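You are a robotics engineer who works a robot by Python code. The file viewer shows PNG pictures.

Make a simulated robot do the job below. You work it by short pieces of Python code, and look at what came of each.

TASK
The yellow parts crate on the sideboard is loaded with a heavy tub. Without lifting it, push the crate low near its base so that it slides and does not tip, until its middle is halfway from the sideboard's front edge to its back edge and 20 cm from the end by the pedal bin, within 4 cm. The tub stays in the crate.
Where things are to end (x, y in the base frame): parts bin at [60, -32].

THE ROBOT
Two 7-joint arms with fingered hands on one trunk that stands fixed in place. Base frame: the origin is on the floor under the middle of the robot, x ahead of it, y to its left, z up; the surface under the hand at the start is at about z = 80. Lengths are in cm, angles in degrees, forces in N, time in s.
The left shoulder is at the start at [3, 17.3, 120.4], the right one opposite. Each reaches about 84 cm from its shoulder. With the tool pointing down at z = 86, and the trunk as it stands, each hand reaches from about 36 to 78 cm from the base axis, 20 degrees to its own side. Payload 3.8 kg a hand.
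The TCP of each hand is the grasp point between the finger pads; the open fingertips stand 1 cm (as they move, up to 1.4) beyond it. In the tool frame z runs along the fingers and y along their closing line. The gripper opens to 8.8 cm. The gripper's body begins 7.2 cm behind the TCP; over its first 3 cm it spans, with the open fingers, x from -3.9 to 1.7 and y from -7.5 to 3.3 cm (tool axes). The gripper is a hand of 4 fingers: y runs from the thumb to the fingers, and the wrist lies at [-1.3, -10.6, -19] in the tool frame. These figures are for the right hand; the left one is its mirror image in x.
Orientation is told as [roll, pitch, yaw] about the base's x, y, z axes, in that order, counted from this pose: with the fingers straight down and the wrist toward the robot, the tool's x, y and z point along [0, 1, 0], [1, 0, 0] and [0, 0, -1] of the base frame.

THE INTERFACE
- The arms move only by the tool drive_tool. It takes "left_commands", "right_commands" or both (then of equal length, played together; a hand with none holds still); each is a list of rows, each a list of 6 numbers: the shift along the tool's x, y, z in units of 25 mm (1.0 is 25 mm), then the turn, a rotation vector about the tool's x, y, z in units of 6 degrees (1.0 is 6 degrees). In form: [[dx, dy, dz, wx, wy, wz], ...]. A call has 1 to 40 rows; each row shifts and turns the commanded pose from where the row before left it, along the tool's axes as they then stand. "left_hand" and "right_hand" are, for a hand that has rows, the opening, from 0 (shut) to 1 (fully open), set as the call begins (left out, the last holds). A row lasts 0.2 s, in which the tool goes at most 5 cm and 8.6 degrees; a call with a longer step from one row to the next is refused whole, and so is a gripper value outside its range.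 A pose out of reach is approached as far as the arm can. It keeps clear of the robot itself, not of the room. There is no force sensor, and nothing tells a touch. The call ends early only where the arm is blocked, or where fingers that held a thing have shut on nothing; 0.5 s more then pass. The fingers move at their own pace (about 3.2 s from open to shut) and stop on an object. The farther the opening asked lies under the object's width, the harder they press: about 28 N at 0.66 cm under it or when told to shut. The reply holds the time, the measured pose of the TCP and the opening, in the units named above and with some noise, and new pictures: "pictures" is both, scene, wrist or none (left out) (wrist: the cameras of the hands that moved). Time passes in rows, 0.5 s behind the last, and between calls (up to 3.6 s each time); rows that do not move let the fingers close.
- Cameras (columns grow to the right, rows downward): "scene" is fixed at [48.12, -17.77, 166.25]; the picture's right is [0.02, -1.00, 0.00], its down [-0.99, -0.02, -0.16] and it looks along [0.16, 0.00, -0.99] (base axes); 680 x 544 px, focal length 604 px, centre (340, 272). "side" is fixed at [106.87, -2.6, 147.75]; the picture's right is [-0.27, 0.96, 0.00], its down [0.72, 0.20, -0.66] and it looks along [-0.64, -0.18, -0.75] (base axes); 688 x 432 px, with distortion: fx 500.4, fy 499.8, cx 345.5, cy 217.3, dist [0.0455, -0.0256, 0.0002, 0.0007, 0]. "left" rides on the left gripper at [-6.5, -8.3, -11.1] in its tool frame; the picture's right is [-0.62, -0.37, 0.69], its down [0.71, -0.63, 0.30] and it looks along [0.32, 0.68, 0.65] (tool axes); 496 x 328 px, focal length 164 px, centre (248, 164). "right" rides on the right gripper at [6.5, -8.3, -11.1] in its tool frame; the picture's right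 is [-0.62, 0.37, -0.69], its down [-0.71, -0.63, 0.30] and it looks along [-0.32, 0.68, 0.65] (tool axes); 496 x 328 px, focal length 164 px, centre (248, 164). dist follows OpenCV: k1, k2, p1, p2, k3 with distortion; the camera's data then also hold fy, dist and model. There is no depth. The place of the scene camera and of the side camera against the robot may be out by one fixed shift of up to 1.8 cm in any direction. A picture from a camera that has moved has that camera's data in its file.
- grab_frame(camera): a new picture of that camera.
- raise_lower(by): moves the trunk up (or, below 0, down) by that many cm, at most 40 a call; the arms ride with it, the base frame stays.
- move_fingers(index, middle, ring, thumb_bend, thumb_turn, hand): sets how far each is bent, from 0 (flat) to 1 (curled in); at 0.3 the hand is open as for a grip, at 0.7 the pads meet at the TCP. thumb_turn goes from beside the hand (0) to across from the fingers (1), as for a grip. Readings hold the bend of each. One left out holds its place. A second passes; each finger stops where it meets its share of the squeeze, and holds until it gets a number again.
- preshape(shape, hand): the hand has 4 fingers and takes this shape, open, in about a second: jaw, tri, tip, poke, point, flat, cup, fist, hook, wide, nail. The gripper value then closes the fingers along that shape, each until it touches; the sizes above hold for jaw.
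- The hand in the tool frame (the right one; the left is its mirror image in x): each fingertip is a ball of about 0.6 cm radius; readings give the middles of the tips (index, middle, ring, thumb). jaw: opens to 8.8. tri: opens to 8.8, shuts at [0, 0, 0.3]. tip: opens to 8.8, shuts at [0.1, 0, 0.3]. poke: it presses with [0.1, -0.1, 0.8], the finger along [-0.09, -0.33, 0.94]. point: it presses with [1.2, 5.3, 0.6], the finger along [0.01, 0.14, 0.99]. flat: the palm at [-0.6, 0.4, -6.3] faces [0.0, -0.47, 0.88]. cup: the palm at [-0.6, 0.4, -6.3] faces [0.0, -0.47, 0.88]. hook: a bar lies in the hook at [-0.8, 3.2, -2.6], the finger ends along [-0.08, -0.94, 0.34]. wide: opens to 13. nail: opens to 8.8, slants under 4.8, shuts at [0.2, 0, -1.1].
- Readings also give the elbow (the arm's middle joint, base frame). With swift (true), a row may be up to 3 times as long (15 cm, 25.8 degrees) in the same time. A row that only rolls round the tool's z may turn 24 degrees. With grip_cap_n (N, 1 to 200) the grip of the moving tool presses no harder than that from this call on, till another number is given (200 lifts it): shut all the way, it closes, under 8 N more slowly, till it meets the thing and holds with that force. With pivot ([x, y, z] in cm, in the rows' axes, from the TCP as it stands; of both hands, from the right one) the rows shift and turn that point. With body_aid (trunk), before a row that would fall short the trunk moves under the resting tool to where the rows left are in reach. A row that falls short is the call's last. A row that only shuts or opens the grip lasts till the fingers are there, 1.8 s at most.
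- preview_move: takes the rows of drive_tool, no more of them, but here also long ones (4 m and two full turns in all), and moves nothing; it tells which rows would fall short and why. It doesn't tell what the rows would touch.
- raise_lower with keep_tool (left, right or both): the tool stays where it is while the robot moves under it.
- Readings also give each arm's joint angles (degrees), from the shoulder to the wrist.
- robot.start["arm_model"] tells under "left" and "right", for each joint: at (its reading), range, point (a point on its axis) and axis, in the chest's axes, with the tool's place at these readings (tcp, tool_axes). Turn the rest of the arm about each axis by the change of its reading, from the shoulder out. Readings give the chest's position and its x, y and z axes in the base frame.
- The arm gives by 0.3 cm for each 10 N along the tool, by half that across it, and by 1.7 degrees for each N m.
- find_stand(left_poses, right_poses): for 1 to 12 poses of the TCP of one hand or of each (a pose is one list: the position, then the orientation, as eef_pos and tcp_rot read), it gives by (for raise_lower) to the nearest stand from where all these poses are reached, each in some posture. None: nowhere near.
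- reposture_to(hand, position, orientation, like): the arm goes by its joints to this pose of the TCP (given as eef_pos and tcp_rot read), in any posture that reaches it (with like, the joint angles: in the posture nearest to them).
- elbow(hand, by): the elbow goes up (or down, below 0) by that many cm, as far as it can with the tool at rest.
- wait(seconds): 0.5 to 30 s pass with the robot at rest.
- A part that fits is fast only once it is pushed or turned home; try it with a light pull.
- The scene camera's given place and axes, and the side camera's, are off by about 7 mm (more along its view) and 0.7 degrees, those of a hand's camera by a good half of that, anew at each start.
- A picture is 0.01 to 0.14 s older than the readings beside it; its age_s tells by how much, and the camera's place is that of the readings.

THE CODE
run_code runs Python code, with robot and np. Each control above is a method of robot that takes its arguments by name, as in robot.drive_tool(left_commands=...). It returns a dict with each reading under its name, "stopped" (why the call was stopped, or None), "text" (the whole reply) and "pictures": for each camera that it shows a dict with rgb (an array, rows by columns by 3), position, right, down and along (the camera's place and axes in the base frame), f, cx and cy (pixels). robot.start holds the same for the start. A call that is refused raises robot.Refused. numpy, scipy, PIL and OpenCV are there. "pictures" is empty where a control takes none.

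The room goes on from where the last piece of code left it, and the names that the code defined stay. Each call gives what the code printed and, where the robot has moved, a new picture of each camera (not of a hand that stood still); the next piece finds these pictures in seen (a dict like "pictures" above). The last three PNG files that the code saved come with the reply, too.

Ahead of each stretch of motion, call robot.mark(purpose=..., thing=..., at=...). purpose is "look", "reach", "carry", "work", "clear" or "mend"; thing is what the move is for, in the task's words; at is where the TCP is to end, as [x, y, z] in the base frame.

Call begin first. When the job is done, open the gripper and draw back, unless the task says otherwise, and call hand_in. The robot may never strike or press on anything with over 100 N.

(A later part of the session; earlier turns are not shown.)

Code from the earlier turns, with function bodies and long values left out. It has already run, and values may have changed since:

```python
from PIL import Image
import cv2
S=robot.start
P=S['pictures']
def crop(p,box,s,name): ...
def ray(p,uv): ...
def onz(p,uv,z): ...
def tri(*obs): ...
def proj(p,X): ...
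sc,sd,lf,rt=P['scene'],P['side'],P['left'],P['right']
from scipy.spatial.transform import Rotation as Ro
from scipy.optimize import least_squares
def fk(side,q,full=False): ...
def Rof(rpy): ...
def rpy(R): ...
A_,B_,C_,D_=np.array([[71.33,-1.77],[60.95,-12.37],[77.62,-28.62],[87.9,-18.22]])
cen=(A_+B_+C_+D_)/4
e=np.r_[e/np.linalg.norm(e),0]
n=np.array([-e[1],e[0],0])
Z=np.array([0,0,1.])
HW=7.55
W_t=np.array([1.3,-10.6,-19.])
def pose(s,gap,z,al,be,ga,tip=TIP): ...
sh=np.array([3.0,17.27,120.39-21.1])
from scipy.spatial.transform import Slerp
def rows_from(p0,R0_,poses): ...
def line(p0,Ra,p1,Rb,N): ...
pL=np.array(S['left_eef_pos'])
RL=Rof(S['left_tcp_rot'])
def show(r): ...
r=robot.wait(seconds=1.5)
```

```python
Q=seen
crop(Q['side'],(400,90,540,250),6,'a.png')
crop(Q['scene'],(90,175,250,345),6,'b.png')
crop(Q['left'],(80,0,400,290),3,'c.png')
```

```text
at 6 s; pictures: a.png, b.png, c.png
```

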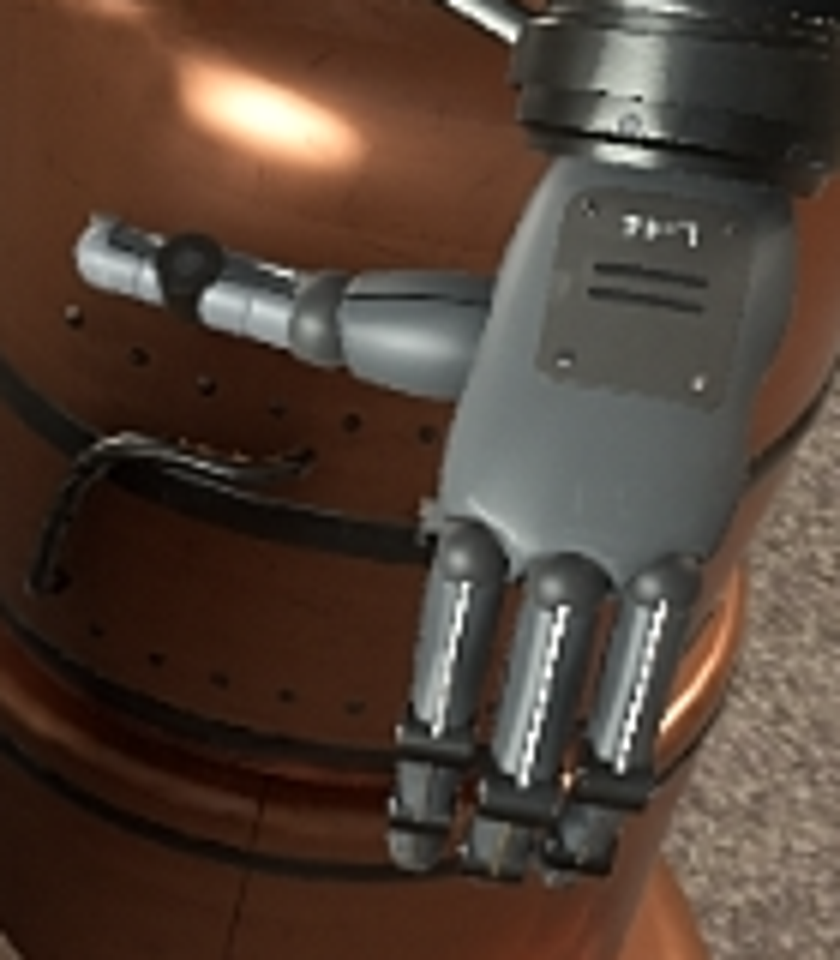

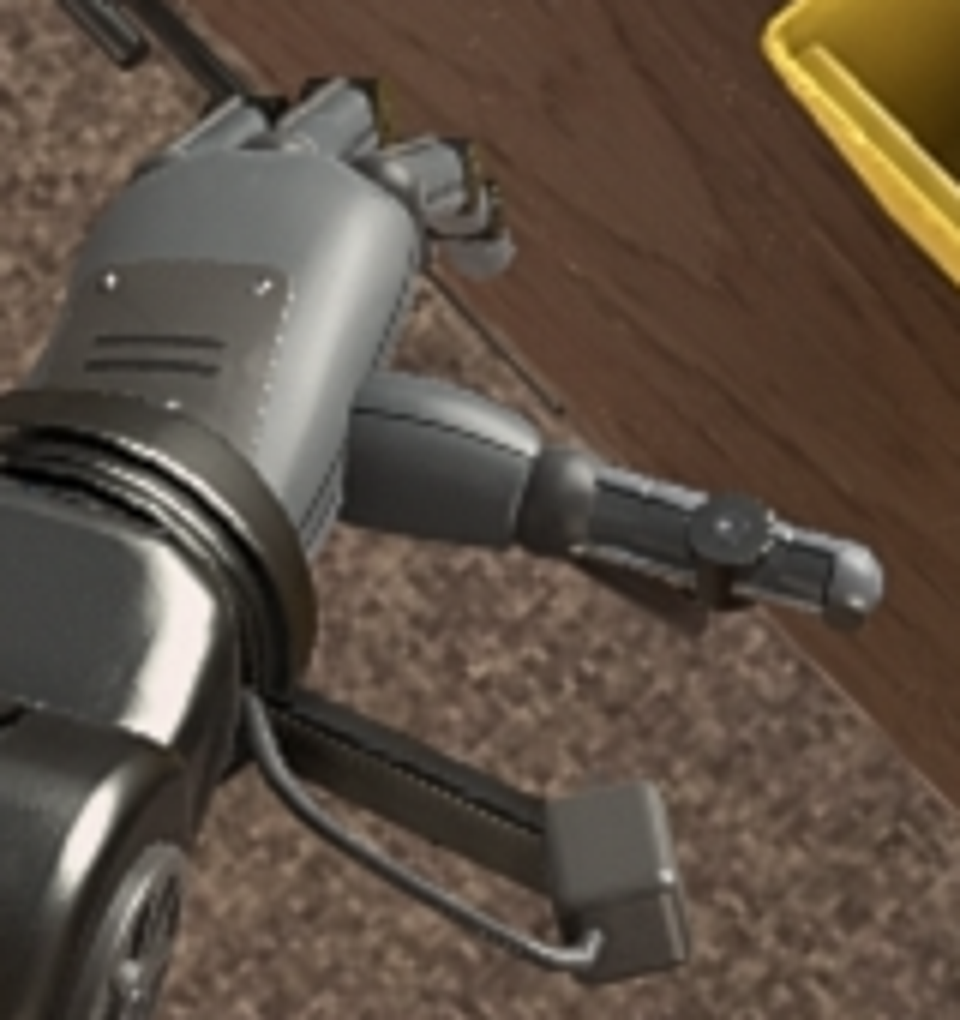

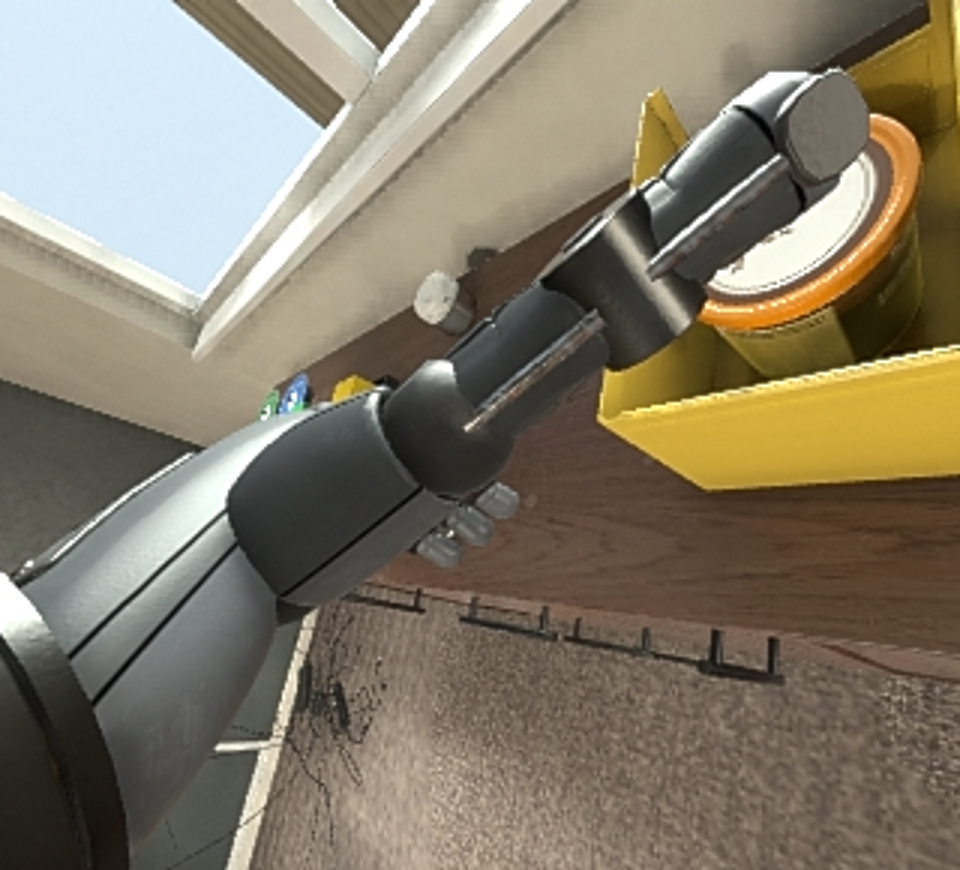

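```python
pL=np.array(r['left_eef_pos']);RL=Rof(r['left_tcp_rot'])
def tt(x): return (RL.T@(x[0]-pL)).round(2),x[1]
fs=lambda u,v:(Q['side'],(400+u/6-.5,90+v/6-.5));fc=lambda u,v:(Q['scene'],(90+u/6-.5,175+v/6-.5));fl=lambda u,v:(Q['left'],(80+u/3-.5,v/3-.5))
print('thumb tip',tt(tri(fs(108,258),fc(848,582))))
print('thumb ip',tt(tri(fs(188,280),fc(725,550))),tt(tri(fs(188,280),fc(725,550),fl(625,280))))
print('thumb mcp',tt(tri(fs(335,320),fc(545,500))),tt(tri(fs(335,320),fc(545,500),fl(445,430))))
print('index tip',tt(tri(fs(416,843),fc(485,248))),tt(tri(fs(416,843),fc(485,248),fl(497,500))))
print('index mcp',tt(tri(fs(475,553),fc(385,195))))
for f in r['left_fingertips']:
    X=pL+RL@np.array(f);print(f,((proj(Q['side'],X)-[400,90]+.5)*6).round(),((proj(Q['scene'],X)-[90,175]+.5)*6).round(),((proj(Q['left'],X)-[80,0]+.5)*3).round())
```

```text
thumb tip (array([-9.22, -4.1 , -7.33]), [0.11, 0.11])
thumb ip (array([-7.37, -3.64, -7.54]), [0.24, 0.24]) (array([-7.32, -3.66, -7.46]), [0.29, 0.21, 0.1])
thumb mcp (array([-4.39, -2.93, -7.73]), [0.18, 0.18]) (array([-4.38, -2.95, -7.68]), [0.19, 0.18, 0.03])
index tip (array([-0.69,  3.24,  0.34]), [0.11, 0.11]) (array([-0.63,  3.3 ,  0.12]), [0.22, 0.13, 0.22])
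index mcp (array([-1.08,  2.28, -6.98]), [0.07, 0.07])
[-0.52, 3.27, 0.39] [429. 847.] [483. 246.] [507. 503.]
[0.84, 3.28, 0.35] [497. 860.] [410. 243.] [483. 529.]
[2.32, 3.33, 0.03] [575. 867.] [325. 235.] [452. 553.]
[-9.01, -3.71, -6.95] [118. 285.] [847. 561.] [766. 165.]
at 6 s; pictures: none, as the robot has not moved
```

```python
TIP=np.array([1.58,3.3,0.19])   # between middle and ring tips
sph={'idx':([-0.52,3.27,0.39],.6),'mid':([0.84,3.28,0.35],.6),'ring':([2.32,3.33,0.03],.6),'ttip':([-9,-3.7,-6.95],.65),'tmcp':([-4.3,-2.8,-7.5],.9),'tbase':([-1.5,-2.0,-7.8],1.3),
 'heel0':([0,-2.6,-9.3],1.8),'heel1':([2.2,-2.6,-9.3],1.8),'edge':([2.9,2.3,-6.9],1.0),'flange':([1.3,-6.3,-13.3],3.3),'cam':([-6.5,-8.3,-11.1],1.6),'wrist':([1.3,-10.6,-19],4.8)}
def clear(p,R,c=cen,ee=e):
    nn=np.array([-ee[1],ee[0],0]);out={}
    for k,(x,rr) in sph.items():
        X=p+R@np.array(x);d=X-np.r_[c,86.2];qv=np.abs([d@ee,d@nn,d[2]])-[11.8,HW,6.2]
        out[k]=(round(float(np.linalg.norm(np.maximum(qv,0))+min(qv.max(),0)-rr),2),round(float(X[2]-rr-80),1))
    return out
sh=np.array([2.9,17.39,99.66])
for s,al,be,ga in [(-1,12,0,8),(-1,12,2,8),(-1,16,2,8),(-1,20,2,8),(-0.6,16,1,8),(-1.5,16,3,8),(-1.5,16,2,8),(-2,16,4,8)]:
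    p,R=pose(s,0,83,al,be,ga,TIP);w=p+R@W_t
    print((s,al,be,ga),np.linalg.norm(w-sh).round(2),clear(p,R))
# ribs and base outline on the pushed face
for uv in [(190+412/4,210+824/4),(190+570/4,210+738/4),(190+721/4,210+655/4),(190+862/4,210+575/4),(190+312/4,210+872/4),(190+888/4,210+555/4),(190+490/4,210+772/4),(190+645/4,210+689/4)]:
    X=onz(sd,(uv[0]-.5,uv[1]-.5),79.9)-np.r_[cen,0];print(round(X@e,2),round(X@n,2))
```

```text
(-1, 12, 0, 8) 62.74 {'idx': (0.14, 4.4), 'mid': (-0.01, 3.1), 'ring': (0.02, 1.7), 'ttip': (2.6, 14.8), 'tmcp': (0.62, 9.8), 'tbase': (0.64, 6.5), 'heel0': (0.4, 4.8), 'heel1': (0.11, 2.7), 'edge': (3.07, 1.5), 'flange': (2.29, 3.3), 'cam': (2.19, 12.8), 'wrist': (7.67, 3.2)}
(-1, 12, 2, 8) 63.26 {'idx': (0.12, 4.4), 'mid': (-0.02, 3.1), 'ring': (0.03, 1.7), 'ttip': (2.7, 14.8), 'tmcp': (0.91, 9.8), 'tbase': (0.94, 6.5), 'heel0': (0.77, 4.8), 'heel1': (0.48, 2.7), 'edge': (3.29, 1.5), 'flange': (2.44, 3.3), 'cam': (2.22, 12.8), 'wrist': (7.76, 3.2)}
(-1, 16, 2, 8) 63.29 {'idx': (0.12, 4.4), 'mid': (-0.02, 3.1), 'ring': (0.03, 1.7), 'ttip': (3.15, 15.3), 'tmcp': (0.9, 10.4), 'tbase': (0.93, 7.1), 'heel0': (0.76, 5.6), 'heel1': (0.47, 3.5), 'edge': (3.29, 1.9), 'flange': (2.17, 4.4), 'cam': (2.23, 13.8), 'wrist': (7.36, 4.8)}
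(-1, 20, 2, 8) 63.47 {'idx': (0.11, 4.3), 'mid': (-0.02, 3.1), 'ring': (0.03, 1.7), 'ttip': (3.54, 15.7), 'tmcp': (0.87, 10.9), 'tbase': (0.91, 7.7), 'heel0': (0.75, 6.3), 'heel1': (0.47, 4.2), 'edge': (3.29, 2.4), 'flange': (1.83, 5.5), 'cam': (2.55, 14.7), 'wrist': (6.85, 6.4)}
(-0.6, 16, 1, 8) 63.36 {'idx': (0.13, 4.4), 'mid': (-0.02, 3.1), 'ring': (0.03, 1.7), 'ttip': (3.11, 15.3), 'tmcp': (0.76, 10.4), 'tbase': (0.78, 7.1), 'heel0': (0.58, 5.6), 'heel1': (0.28, 3.5), 'edge': (3.18, 1.9), 'flange': (1.72, 4.4), 'cam': (1.98, 13.8), 'wrist': (6.92, 4.8)}
(-1.5, 16, 3, 8) 63.16 {'idx': (0.11, 4.4), 'mid': (-0.03, 3.1), 'ring': (0.04, 1.7), 'ttip': (3.19, 15.3), 'tmcp': (1.03, 10.4), 'tbase': (1.07, 7.1), 'heel0': (0.94, 5.6), 'heel1': (0.71, 3.5), 'edge': (3.4, 1.9), 'flange': (2.71, 4.4), 'cam': (2.59, 13.8), 'wrist': (7.9, 4.8)}
(-1.5, 16, 2, 8) 62.9 {'idx': (0.12, 4.4), 'mid': (-0.02, 3.1), 'ring': (0.03, 1.7), 'ttip': (3.15, 15.3), 'tmcp': (0.9, 10.4), 'tbase': (0.93, 7.1), 'heel0': (0.76, 5.6), 'heel1': (0.53, 3.5), 'edge': (3.29, 1.9), 'flange': (2.63, 4.4), 'cam': (2.56, 13.8), 'wrist': (7.85, 4.8)}
(-2, 16, 4, 8) 63.04 {'idx': (0.09, 4.4), 'mid': (-0.03, 3.1), 'ring': (0.04, 1.7), 'ttip': (3.24, 15.3), 'tmcp': (1.17, 10.4), 'tbase': (1.22, 7.1), 'heel0': (1.13, 5.6), 'heel1': (1.02, 3.5), 'edge': (3.51, 1.9), 'flange': (3.25, 4.4), 'cam': (2.98, 13.8), 'wrist': (8.44, 4.8)}
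8.17 7.04
2.22 7.15
-3.83 7.22
-9.87 7.2
11.67 6.79
-11.14 7.02
5.13 6.81
-0.88 6.95
at 6 s; pictures: none, as the robot has not moved
```

```python
HW=7.1
def cc(s,nn,z): return np.r_[cen,z]+e*s+n*nn
AL,BE,GA,ZP=15,1.5,8,82.8
p1,R1=pose(-3.2,1.1,ZP,AL,BE,GA,TIP)
t0=pL+RL@TIP;t3=p1+R1@TIP;t1=cc(-16,10.5,94);t2=cc(-10.5,11,83.5)
N=18;sl=Slerp([0,1],Ro.from_matrix([RL,R1]));path=[]
for u in np.linspace(0,1,N+1)[1:]:
    t=0.25*u+0.75*(3*u*u-2*u**3)
    tp=(1-t)**3*t0+3*t*(1-t)**2*t1+3*t*t*(1-t)*t2+t**3*t3
    R=sl(1-(1-t)**1.25).as_matrix();path.append((tp-R@TIP,R))
    c=clear(*path[-1]);k=min(c,key=lambda k:c[k][0]);k2=min(c,key=lambda k:c[k][1])
    print(tp.round(1),np.linalg.norm(path[-1][0]+R@W_t-sh).round(1),k,c[k][0],k2,c[k2][1])
rows=rows_from(pL,RL,path)
print(np.linalg.norm(np.array(rows)[:,3:],axis=1).max()*6)
print(robot.preview_move(left_commands=rows)['text'])
```

```text
[ 65.    3.8 100.1] 53.8 idx 9.55 mid 19.3
[65.6  3.7 99.4] 53.9 idx 8.85 mid 18.7
[66.3  3.6 98.5] 54.1 idx 7.88 mid 17.9
[67.2  3.4 97.3] 54.3 idx 6.67 ring 16.7
[68.1  3.2 96. ] 54.5 idx 5.24 ring 15.3
[69.1  2.8 94.4] 54.8 idx 3.71 ring 13.6
[70.2  2.3 92.8] 55.1 idx 2.23 ring 11.9
[71.2  1.7 91.1] 55.6 idx 1.35 ring 10.2
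[72.3  0.9 89.5] 56.1 idx 1.46 ring 8.4
[73.3  0.1 87.9] 56.8 idx 1.72 ring 6.8
[74.2 -0.9 86.5] 57.5 idx 1.88 ring 5.4
[75.1 -1.9 85.4] 58.3 idx 1.93 ring 4.2
[75.9 -2.9 84.4] 59.1 idx 1.9 ring 3.2
[76.6 -3.9 83.7] 59.9 idx 1.8 ring 2.5
[77.3 -4.9 83.3] 60.6 mid 1.6 ring 2.0
[77.7 -5.7 83. ] 61.1 mid 1.39 ring 1.7
[78.1 -6.3 82.9] 61.6 mid 1.21 ring 1.6
[78.3 -6.7 82.8] 61.8 mid 1.08 ring 1.5
7.045722570364649
every row is in reach
left fingertips at the last pose, as now bent (base frame): [[78.7, -7.0, 84.8], [78.4, -6.9, 83.5], [78.0, -6.4, 82.2], [73.8, -1.3, 95.7]]
at 6 s; pictures: scene, side
```

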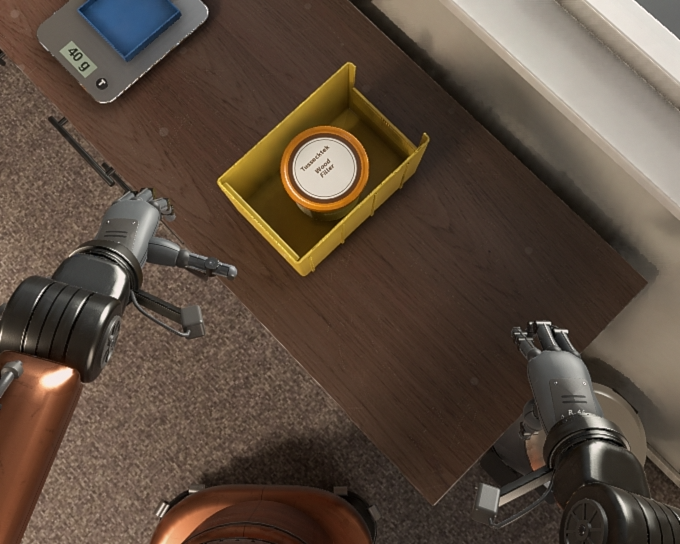

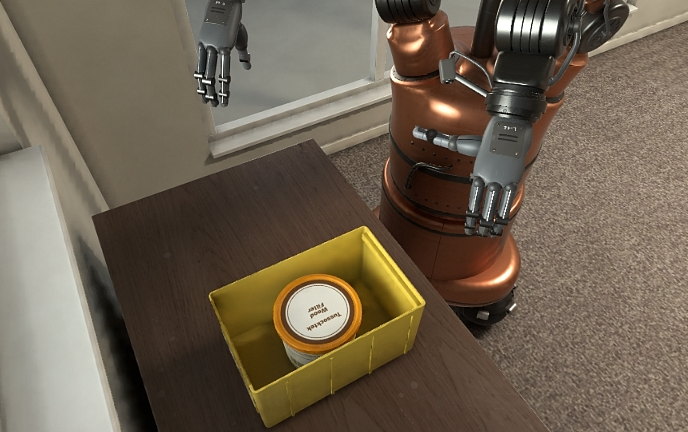

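```python
p1,R1=pose(-3.6,1.3,ZP+0.2,AL,BE,GA,TIP)
t3=p1+R1@TIP;t1=cc(-16,12.8,94.5);t2=cc(-10.5,12,83.8)
N=20;path=[];mn=9
for u in np.linspace(0,1,N+1)[1:]:
    t=0.25*u+0.75*(3*u*u-2*u**3)
    tp=(1-t)**3*t0+3*t*(1-t)**2*t1+3*t*t*(1-t)*t2+t**3*t3
    R=sl(1-(1-t)**1.25).as_matrix();path.append((tp-R@TIP,R))
print([min(v[0] for v in clear(*x).values()) for x in path])
robot.mark(purpose="reach",thing="yellow parts crate",at=[float(x) for x in p1.round(1)])
r=robot.drive_tool(left_commands=rows_from(pL,RL,path));show(r)
cmd=path[-1];print(cmd[0],rpy(cmd[1]))
```

```text
[9.63, 9.06, 8.28, 7.3, 6.19, 5.01, 3.87, 2.95, 2.57, 2.73, 2.89, 2.93, 2.87, 2.72, 2.52, 2.25, 1.94, 1.66, 1.43, 1.28]
stopped None
clock 10.8
left_eef_pos [75.31, -6.54, 85.49]
left_tcp_rot [-83.1, 15.6, 6.7]
left_bend [0.45, 0.45, 0.45, 0.05, 0.0]
left_fingertips [[-0.52, 3.27, 0.39], [0.84, 3.28, 0.35], [2.32, 3.33, 0.03], [-8.96, -3.64, -7.39]]
left_joint angles [5.7, 86.5, 28.3, 34.2, 45.4, 27.5, -8.3]
left_elbow [35.64, 18.25, 97.99]
right_eef_pos [47.13, -36.12, 102.88]
chest position [-0.06, 0.04, 99.65]
[75.4614678  -6.63920997 85.41592296] [-83.06328065  15.51107939   6.93445478]
at 11 s; pictures: scene, left, side
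```

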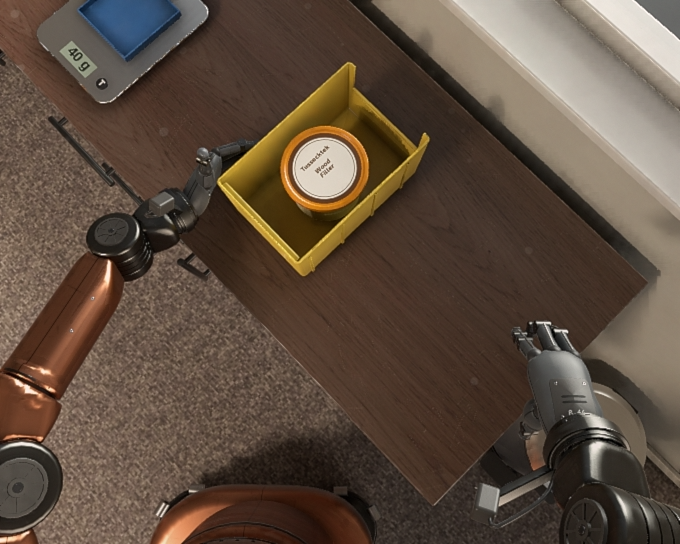

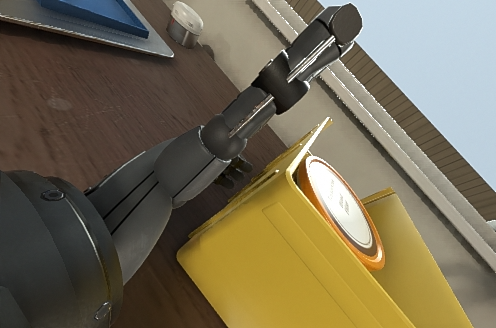

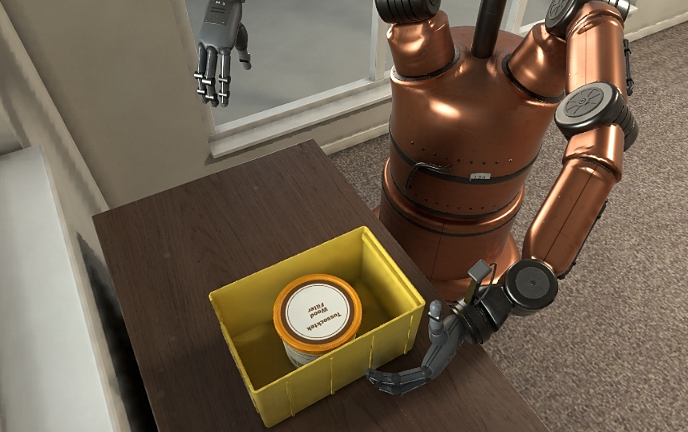

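```python
Q=seen
pm=np.array(r['left_eef_pos']);Rm=Rof(r['left_tcp_rot'])
def overlay(p,box,s,name,pts):
    im=Image.fromarray(p['rgb']).crop(box); im=np.array(im.resize((im.width*s,im.height*s),Image.BICUBIC))
    im=(255*(im/255.)**0.7).astype(np.uint8)
    for X in pts:
        u=(proj(p,X)-box[:2]+.5)*s;cv2.circle(im,(int(u[0]),int(u[1])),4,(255,0,0),-1)
    Image.fromarray(im).save(name)
pts=[pm+Rm@np.array(f) for f in r['left_fingertips']]+[np.r_[x,92.35] for x in (A_,B_,C_,D_)]+[cc(-11.2,6.9,80),cc(0,6.9,80),cc(0,7.05,83),cc(-3.83,7.2,80)]
overlay(Q['side'],(310,260,530,420),5,'a.png',pts)
overlay(Q['left'],(110,100,350,300),4,'b.png',pts)
```

```text
at 11 s; pictures: a.png, b.png
```

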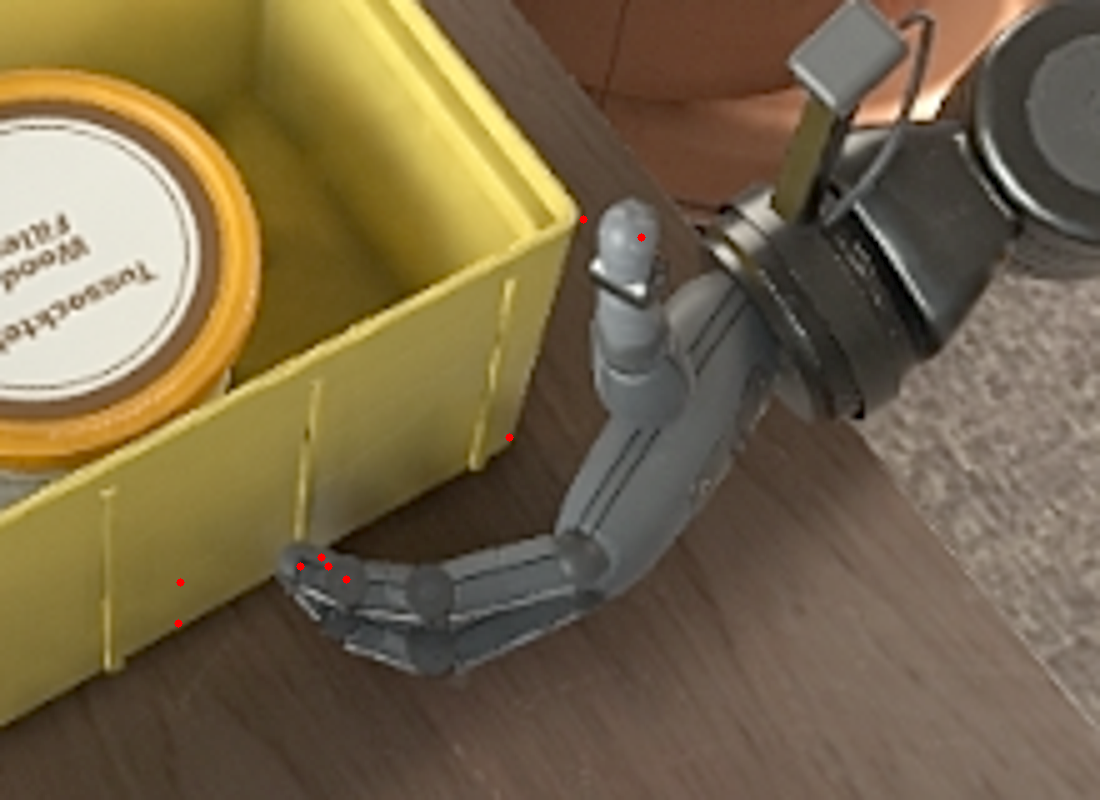

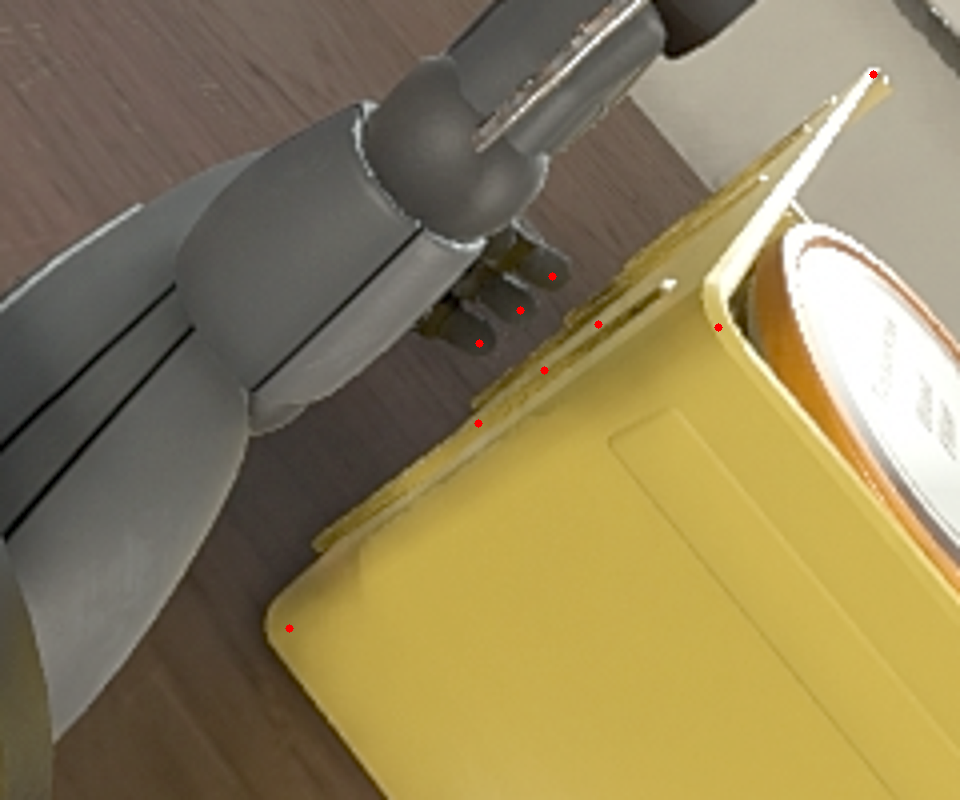

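```python
wp=[(-3.2,1.1),(-2.65,0.75),(-2.2,0.3),(-1.95,-0.15),(-1.88,-0.65),(-1.84,-1.2),(-1.8,-1.8),(-1.76,-2.4),(-1.72,-3.0),(-1.7,-3.5),(-1.68,-3.8)]
path=[]
for i,(s,g) in enumerate(wp):
    f=min(1,(i+1)/3)
    path.append(pose(s,g,ZP+0.2-0.4*f,AL,BE-0.5*f,GA+1.5*f,TIP))
print([round(float(np.linalg.norm(p+R@W_t-sh)),2) for p,R in path])
rows=rows_from(*cmd,path)
pv=robot.preview_move(left_commands=rows)['text'];print(pv)
if pv.startswith('every row'):
    robot.mark(purpose="work",thing="yellow parts crate",at=[float(x) for x in path[-1][0].round(1)])
    r=robot.drive_tool(left_commands=rows);show(r);cmd=path[-1];print(cmd[0],rpy(cmd[1]))
```

```text
[61.78, 61.98, 62.04, 61.98, 61.74, 61.46, 61.15, 60.84, 60.54, 60.29, 60.14]
every row is in reach
left fingertips at the last pose, as now bent (base frame): [[76.4, -11.6, 84.6], [76.0, -11.5, 83.3], [75.6, -11.0, 82.0], [71.5, -5.3, 95.5]]
stopped None
clock 13.5
left_eef_pos [73.35, -11.19, 85.17]
left_tcp_rot [-83.8, 16.7, 8.0]
left_bend [0.45, 0.45, 0.44, 0.04, 0.0]
left_fingertips [[-0.48, 3.44, 0.35], [0.85, 3.49, 0.12], [2.3, 3.49, 0.02], [-9.02, -3.79, -7.44]]
left_joint angles [7.0, 85.7, 37.8, 46.3, 48.5, 15.0, -18.4]
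left_elbow [35.31, 18.88, 98.6]
right_eef_pos [47.15, -36.11, 102.87]
chest position [-0.04, 0.05, 99.64]
[ 73.30305998 -11.62025093  85.07091839] [-83.97006752  16.66874916   7.57137445]
at 13 s; pictures: scene, left, side
```

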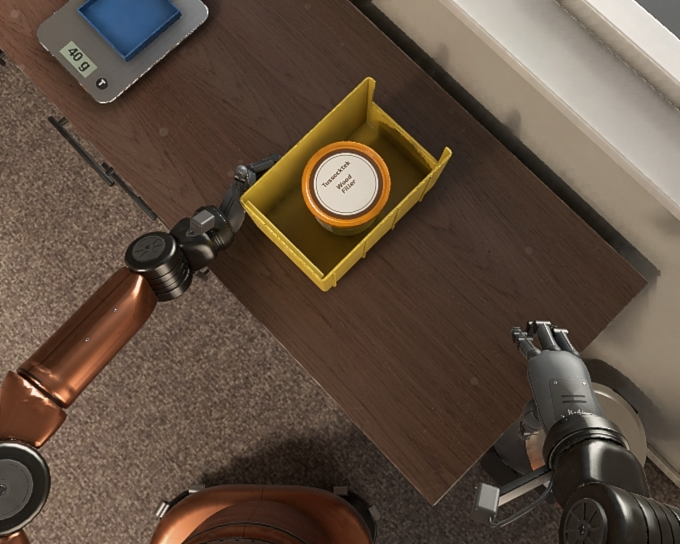

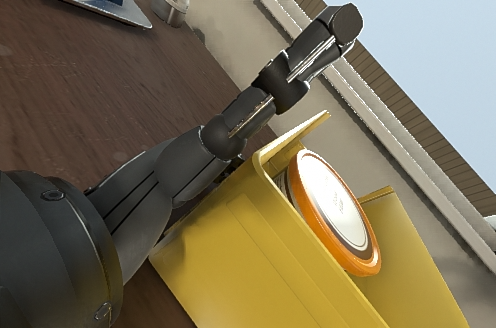

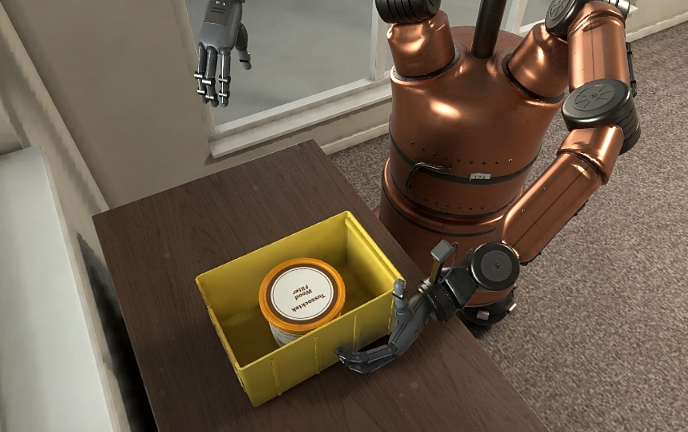

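```python
from scipy import ndimage as ndi
def ymask(p):
    h=cv2.cvtColor(p['rgb'],cv2.COLOR_RGB2HSV)
    m=(h[...,0]>=20)&(h[...,0]<=33)&(h[...,1]>130)&(h[...,2]>55)
    m=ndi.binary_opening(m,iterations=1)
    l,k=ndi.label(m);sz=ndi.sum(m,l,range(1,k+1))
    return np.isin(l,1+np.where(sz>250)[0])
ang=np.radians(np.arange(0,360,6));DD=np.c_[np.cos(ang),np.sin(ang)]
def supp(p):
    y,x=np.nonzero(ymask(p));return (np.c_[x,y]@DD.T).max(0)
loc=np.array([[(x-cen)@e[:2],(x-cen)@n[:2],92.35] for x in (A_,B_,C_,D_)]+[[-11.3,7,80],[-11.3,-7,80],[11.5,-7,80],[11.5,7,80]])
def axes(th):
    Rz=Ro.from_rotvec(Z*np.radians(th)).as_matrix();return Rz@e,Rz@n
def msupp(p,x):
    ee,nn=axes(x[2]);uv=np.array([proj(p,np.r_[x[:2],0]+ee*a+nn*b+Z*c) for a,b,c in loc]);return (uv@DD.T).max(0)
bias={k:supp(P[k])-msupp(P[k],np.r_[cen,0]) for k in ('scene','side')}
def crate(Q,x0):
    out={}
    for k in ('scene','side'):
        s_=supp(Q[k])-bias[k]
        f=least_squares(lambda x:msupp(Q[k],x)-s_,x0,loss='soft_l1',f_scale=0.7);out[k]=f.x
        print(k,f.x.round(2),np.abs(f.fun).mean().round(2))
    return out
Q=seen;o=crate(Q,np.r_[72,-18,0])
X=(o['scene']+o['side'])/2
def rel(r,X):
    ee,nn=axes(X[2]);pm=np.array(r['left_eef_pos']);Rm=Rof(r['left_tcp_rot'])
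    for f in r['left_fingertips']:
        d=pm+Rm@np.array(f)-np.r_[X[:2],80];print('tip s,n,h',round(d@ee,2),round(d@nn,2),round(d[2],2))
    print(clear(pm,Rm,X[:2],ee))
    d=GOAL-X[:2];print('to go: along',-d@nn[:2],'lateral',d@ee[:2])
GOAL=np.array([60,-32.15]);rel(r,X)
crop(Q['side'],(290,240,510,415),5,'a.png');crop(Q['left'],(110,100,350,300),4,'b.png')
```

```text
scene [ 72.37 -18.13   0.98] 0.34
side [ 72.32 -18.32   1.53] 0.64
tip s,n,h -1.64 8.23 4.6
tip s,n,h -2.13 8.21 3.35
tip s,n,h -2.59 8.05 1.97
tip s,n,h -9.62 9.19 15.62
{'idx': (0.38, 4.1), 'mid': (0.2, 2.8), 'ring': (0.22, 1.4), 'ttip': (2.97, 14.9), 'tmcp': (1.23, 9.9), 'tbase': (1.19, 6.7), 'heel0': (1.11, 5.1), 'heel1': (1.04, 3.0), 'edge': (3.44, 1.5), 'flange': (3.6, 3.8), 'cam': (3.12, 13.3), 'wrist': (8.86, 4.1)}
to go: along 18.6017662961227 lateral 0.5562498142680329
at 13 s; pictures: a.png, b.png
```

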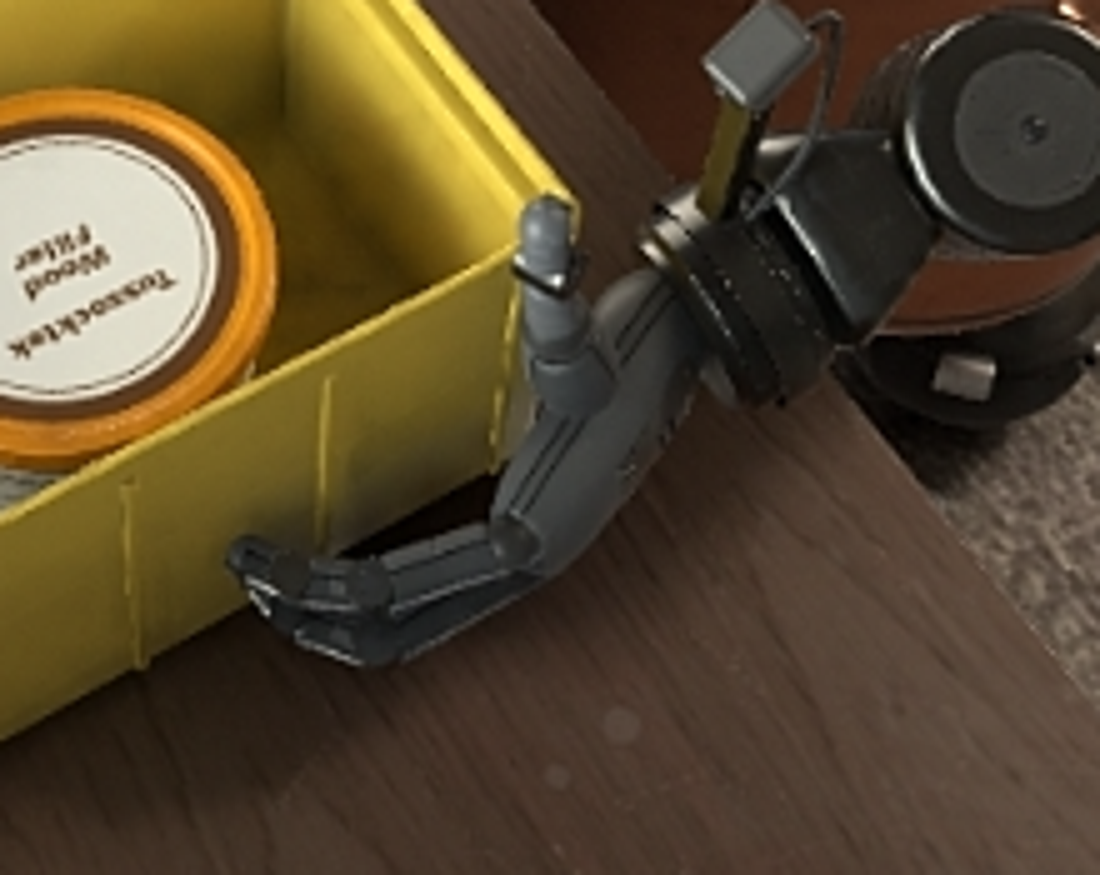

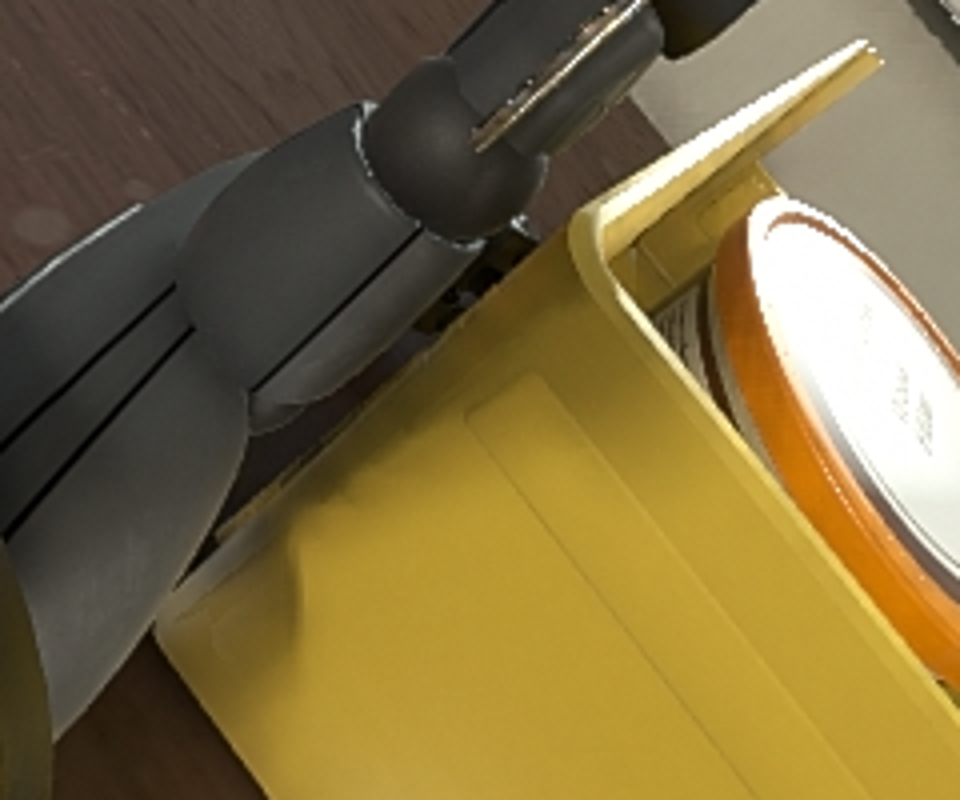

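```python
ee,nn=axes(X[2]);tpc=cmd[0]+cmd[1]@TIP
d=tpc-np.r_[X[:2],0];print('cmd tip',d@ee,d@nn,tpc[2])
X2=np.r_[X[:2]-3.15*nn[:2]+0.25*ee[:2],X[2]+1.8];e2,n2=axes(X2[2])
tps=[tpc-nn*a for a in (0.4,1.1,1.9,2.7,3.2)]
d=tps[-1]-np.r_[X2[:2],0];s0,n0=d@e2,d@n2;print(s0,n0)
c2=lambda s,m:np.r_[X2[:2],tpc[2]]+e2*s+n2*m
S2=0.45
tps+=[c2(s0+0.05,n0+0.55),c2(s0+0.6,n0+0.95),c2(s0+1.4,n0+1.0),c2(S2-0.35,n0+0.95),c2(S2-0.03,n0+0.65),c2(S2,n0+0.2)]
tps+=[c2(S2,n0-a) for a in (0.4,1.1,1.9,2.7,3.5,4.3,5.1,5.9,6.7,7.4,7.8)]
yaw=[0]*5+[0.2,0.5,0.9,1.3,1.5,1.5]+list(np.linspace(1.5,2.5,11))
path=[]
for tp,y in zip(tps,yaw):
    R=Ro.from_rotvec(-Z*np.radians(y)).as_matrix()@cmd[1];path.append((tp-R@TIP,R))
print([round(float(np.linalg.norm(p+R@W_t-sh)),2) for p,R in path])
print(clear(*path[10],X2[:2],e2))
rows=rows_from(*cmd,path)
print(robot.preview_move(left_commands=rows)['text'])
```

```text
cmd tip -2.105639551729638 7.547656153037991 82.6
-2.118970114737033 7.567948938762263
[59.93, 59.57, 59.17, 58.77, 58.53, 58.87, 59.6, 60.41, 61.2, 61.38, 61.21, 60.94, 60.66, 60.34, 60.03, 59.73, 59.43, 59.15, 58.87, 58.6, 58.37, 58.26]
{'idx': (0.2, 4.0), 'mid': (0.05, 2.7), 'ring': (0.1, 1.3), 'ttip': (3.04, 14.8), 'tmcp': (1.61, 9.8), 'tbase': (1.59, 6.6), 'heel0': (1.5, 5.0), 'heel1': (1.19, 2.9), 'edge': (3.69, 1.3), 'flange': (1.5, 3.7), 'cam': (1.38, 13.2), 'wrist': (6.37, 4.0)}
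every row is in reach
left fingertips at the last pose, as now bent (base frame): [[71.1, -21.4, 84.6], [70.7, -21.1, 83.3], [70.3, -20.8, 81.9], [66.3, -14.9, 95.6]]
at 13 s; pictures: scene, side
```

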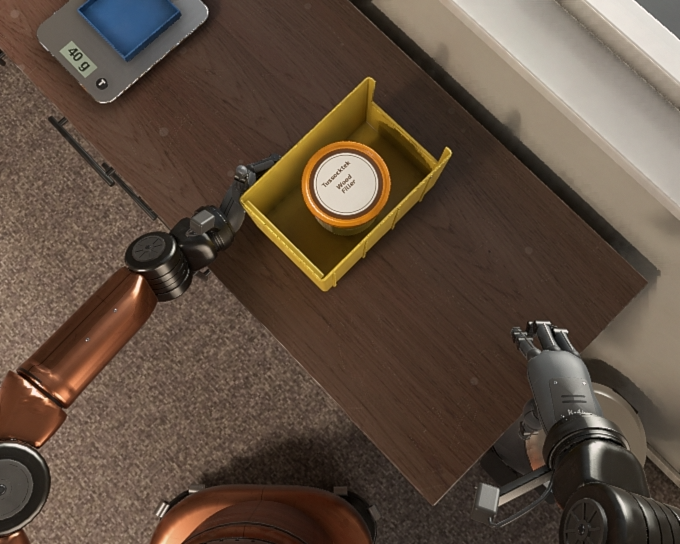

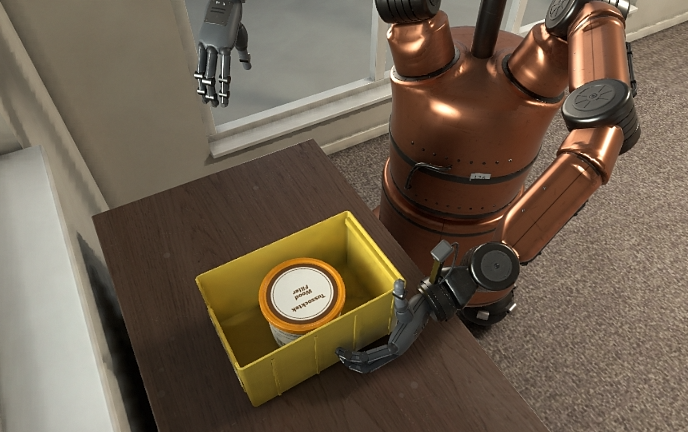

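```python
path.insert(4,(tpc-nn*3.12-cmd[1]@TIP,cmd[1]))
rows=rows_from(*cmd,path)
robot.mark(purpose="work",thing="yellow parts crate",at=[float(x) for x in path[-1][0].round(1)])
r=robot.drive_tool(left_commands=rows);show(r);cmd=path[-1];print(cmd[0],rpy(cmd[1]))
Q={k:robot.grab_frame(camera=k)['pictures'][k] for k in ('scene','side')}
o=crate(Q,np.r_[65,-26,2]);X=(o['scene']+o['side'])/2;rel(r,X)
```

```text
stopped None
clock 18.6
left_eef_pos [67.85, -21.04, 85.04]
left_tcp_rot [-83.8, 16.6, 5.5]
left_bend [0.45, 0.46, 0.47, 0.03, 0.0]
left_fingertips [[-0.58, 3.25, 0.27], [0.56, 3.07, 0.48], [2.22, 3.09, -0.04], [-9.02, -3.79, -7.44]]
left_joint angles [7.7, 93.2, 57.8, 57.0, 44.5, -2.2, -32.3]
left_elbow [35.15, 16.96, 95.56]
right_eef_pos [47.16, -36.13, 102.86]
chest position [-0.03, 0.04, 99.64]
[ 67.85635465 -21.37819121  85.07091839] [-83.97006752  16.66874916   5.07137445]
scene [ 64.94 -26.77  -2.14] 0.54
side [ 64.66 -26.94  -0.88] 1.52
tip s,n,h 0.23 8.59 4.64
tip s,n,h -0.02 8.14 3.58
tip s,n,h -0.84 8.23 2.05
tip s,n,h -7.62 9.57 15.49
{'idx': (0.81, 4.0), 'mid': (0.64, 2.7), 'ring': (0.65, 1.3), 'ttip': (3.07, 14.7), 'tmcp': (1.61, 9.8), 'tbase': (1.57, 6.5), 'heel0': (1.35, 4.9), 'heel1': (1.01, 2.8), 'edge': (3.84, 1.3), 'flange': (1.94, 3.7), 'cam': (1.63, 13.2), 'wrist': (6.99, 4.0)}
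to go: along 7.132887155007271 lateral 0.4808056776165313
at 19 s; pictures: scene, left, side
```

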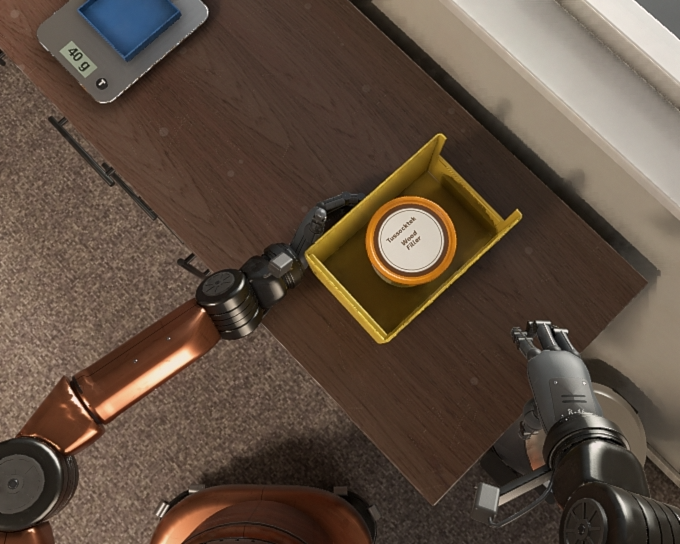

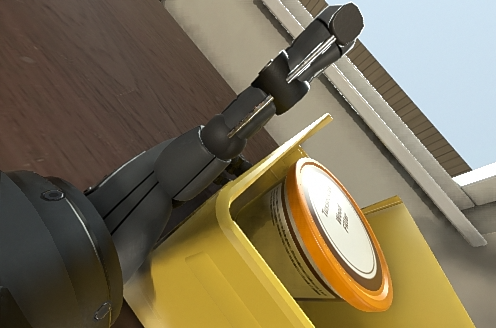

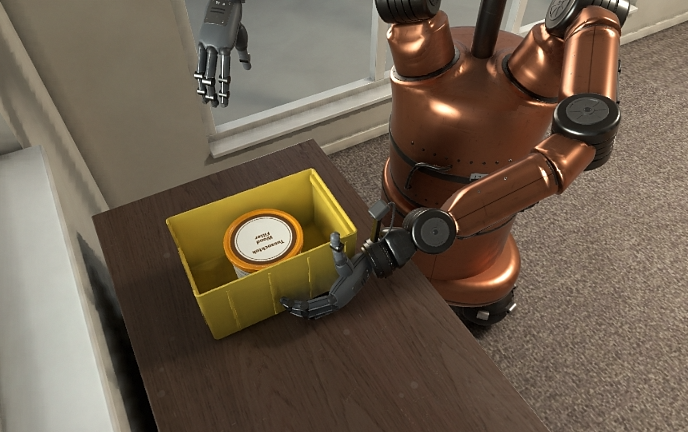

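```python
X=0.7*o['scene']+0.3*o['side'];ee,nn=axes(X[2])
d=GOAL-X[:2];L=-d@nn[:2];dirn=-nn+ee*np.tan(np.radians(3));print(L)
tpc=cmd[0]+cmd[1]@TIP
fr=np.array([0.4,1.1,1.9,2.7,3.5,4.3,5.1,5.8,6.4,6.9,7.2])/7.2
path=[]
for f in fr:
    R=Ro.from_rotvec(-Z*np.radians(5*f)).as_matrix()@cmd[1];path.append((tpc+dirn*L*f-R@TIP,R))
rows=rows_from(*cmd,path)
pv=robot.preview_move(left_commands=rows)['text'];print(pv)
if pv.startswith('every row'):
    robot.mark(purpose="work",thing="yellow parts crate",at=[float(x) for x in path[-1][0].round(1)])
    r=robot.drive_tool(left_commands=rows);show(r);cmd=path[-1]
    Q={k:robot.grab_frame(camera=k)['pictures'][k] for k in ('scene','side')}
    o=crate(Q,np.r_[60,-32,-4]);X=0.7*o['scene']+0.3*o['side'];rel(r,X)
    crop(Q['scene'],(335,155,585,405),4,'a.png');crop(Q['side'],(130,125,350,315),4,'b.png')
```

```text
7.193362396555453
every row is in reach
left fingertips at the last pose, as now bent (base frame): [[66.0, -26.7, 84.8], [65.5, -26.8, 83.7], [65.1, -26.1, 82.1], [61.9, -19.8, 95.6]]
stopped None
clock 21.3
left_eef_pos [62.6, -26.4, 85.21]
left_tcp_rot [-83.9, 16.6, 0.1]
left_bend [0.46, 0.44, 0.46, 0.02, 0.0]
left_fingertips [[-0.53, 3.25, 0.28], [1.06, 3.55, 0.31], [2.4, 3.4, -0.12], [-9.02, -3.79, -7.44]]
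left_joint angles [7.1, 96.4, 62.9, 63.6, 40.0, -6.8, -33.5]
left_elbow [35.02, 16.23, 94.08]
right_eef_pos [47.12, -36.14, 102.88]
chest position [-0.07, 0.03, 99.65]
scene [ 59.57 -31.84  -5.11] 0.78
side [ 59.18 -32.04  -3.71] 2.18
tip s,n,h 0.27 8.23 4.76
tip s,n,h 0.06 8.19 3.15
tip s,n,h -0.71 8.17 1.96
tip s,n,h -7.54 9.53 15.65
{'idx': (0.46, 4.1), 'mid': (0.3, 2.8), 'ring': (0.33, 1.4), 'ttip': (3.17, 14.9), 'tmcp': (1.6, 10.0), 'tbase': (1.57, 6.7), 'heel0': (1.43, 5.1), 'heel1': (1.1, 3.0), 'edge': (3.75, 1.5), 'flange': (2.01, 3.8), 'cam': (1.79, 13.3), 'wrist': (7.03, 4.1)}
to go: along -0.24925756296968743 lateral 0.5480548561661609
at 21 s; pictures: scene, left, side, a.png, b.png
```

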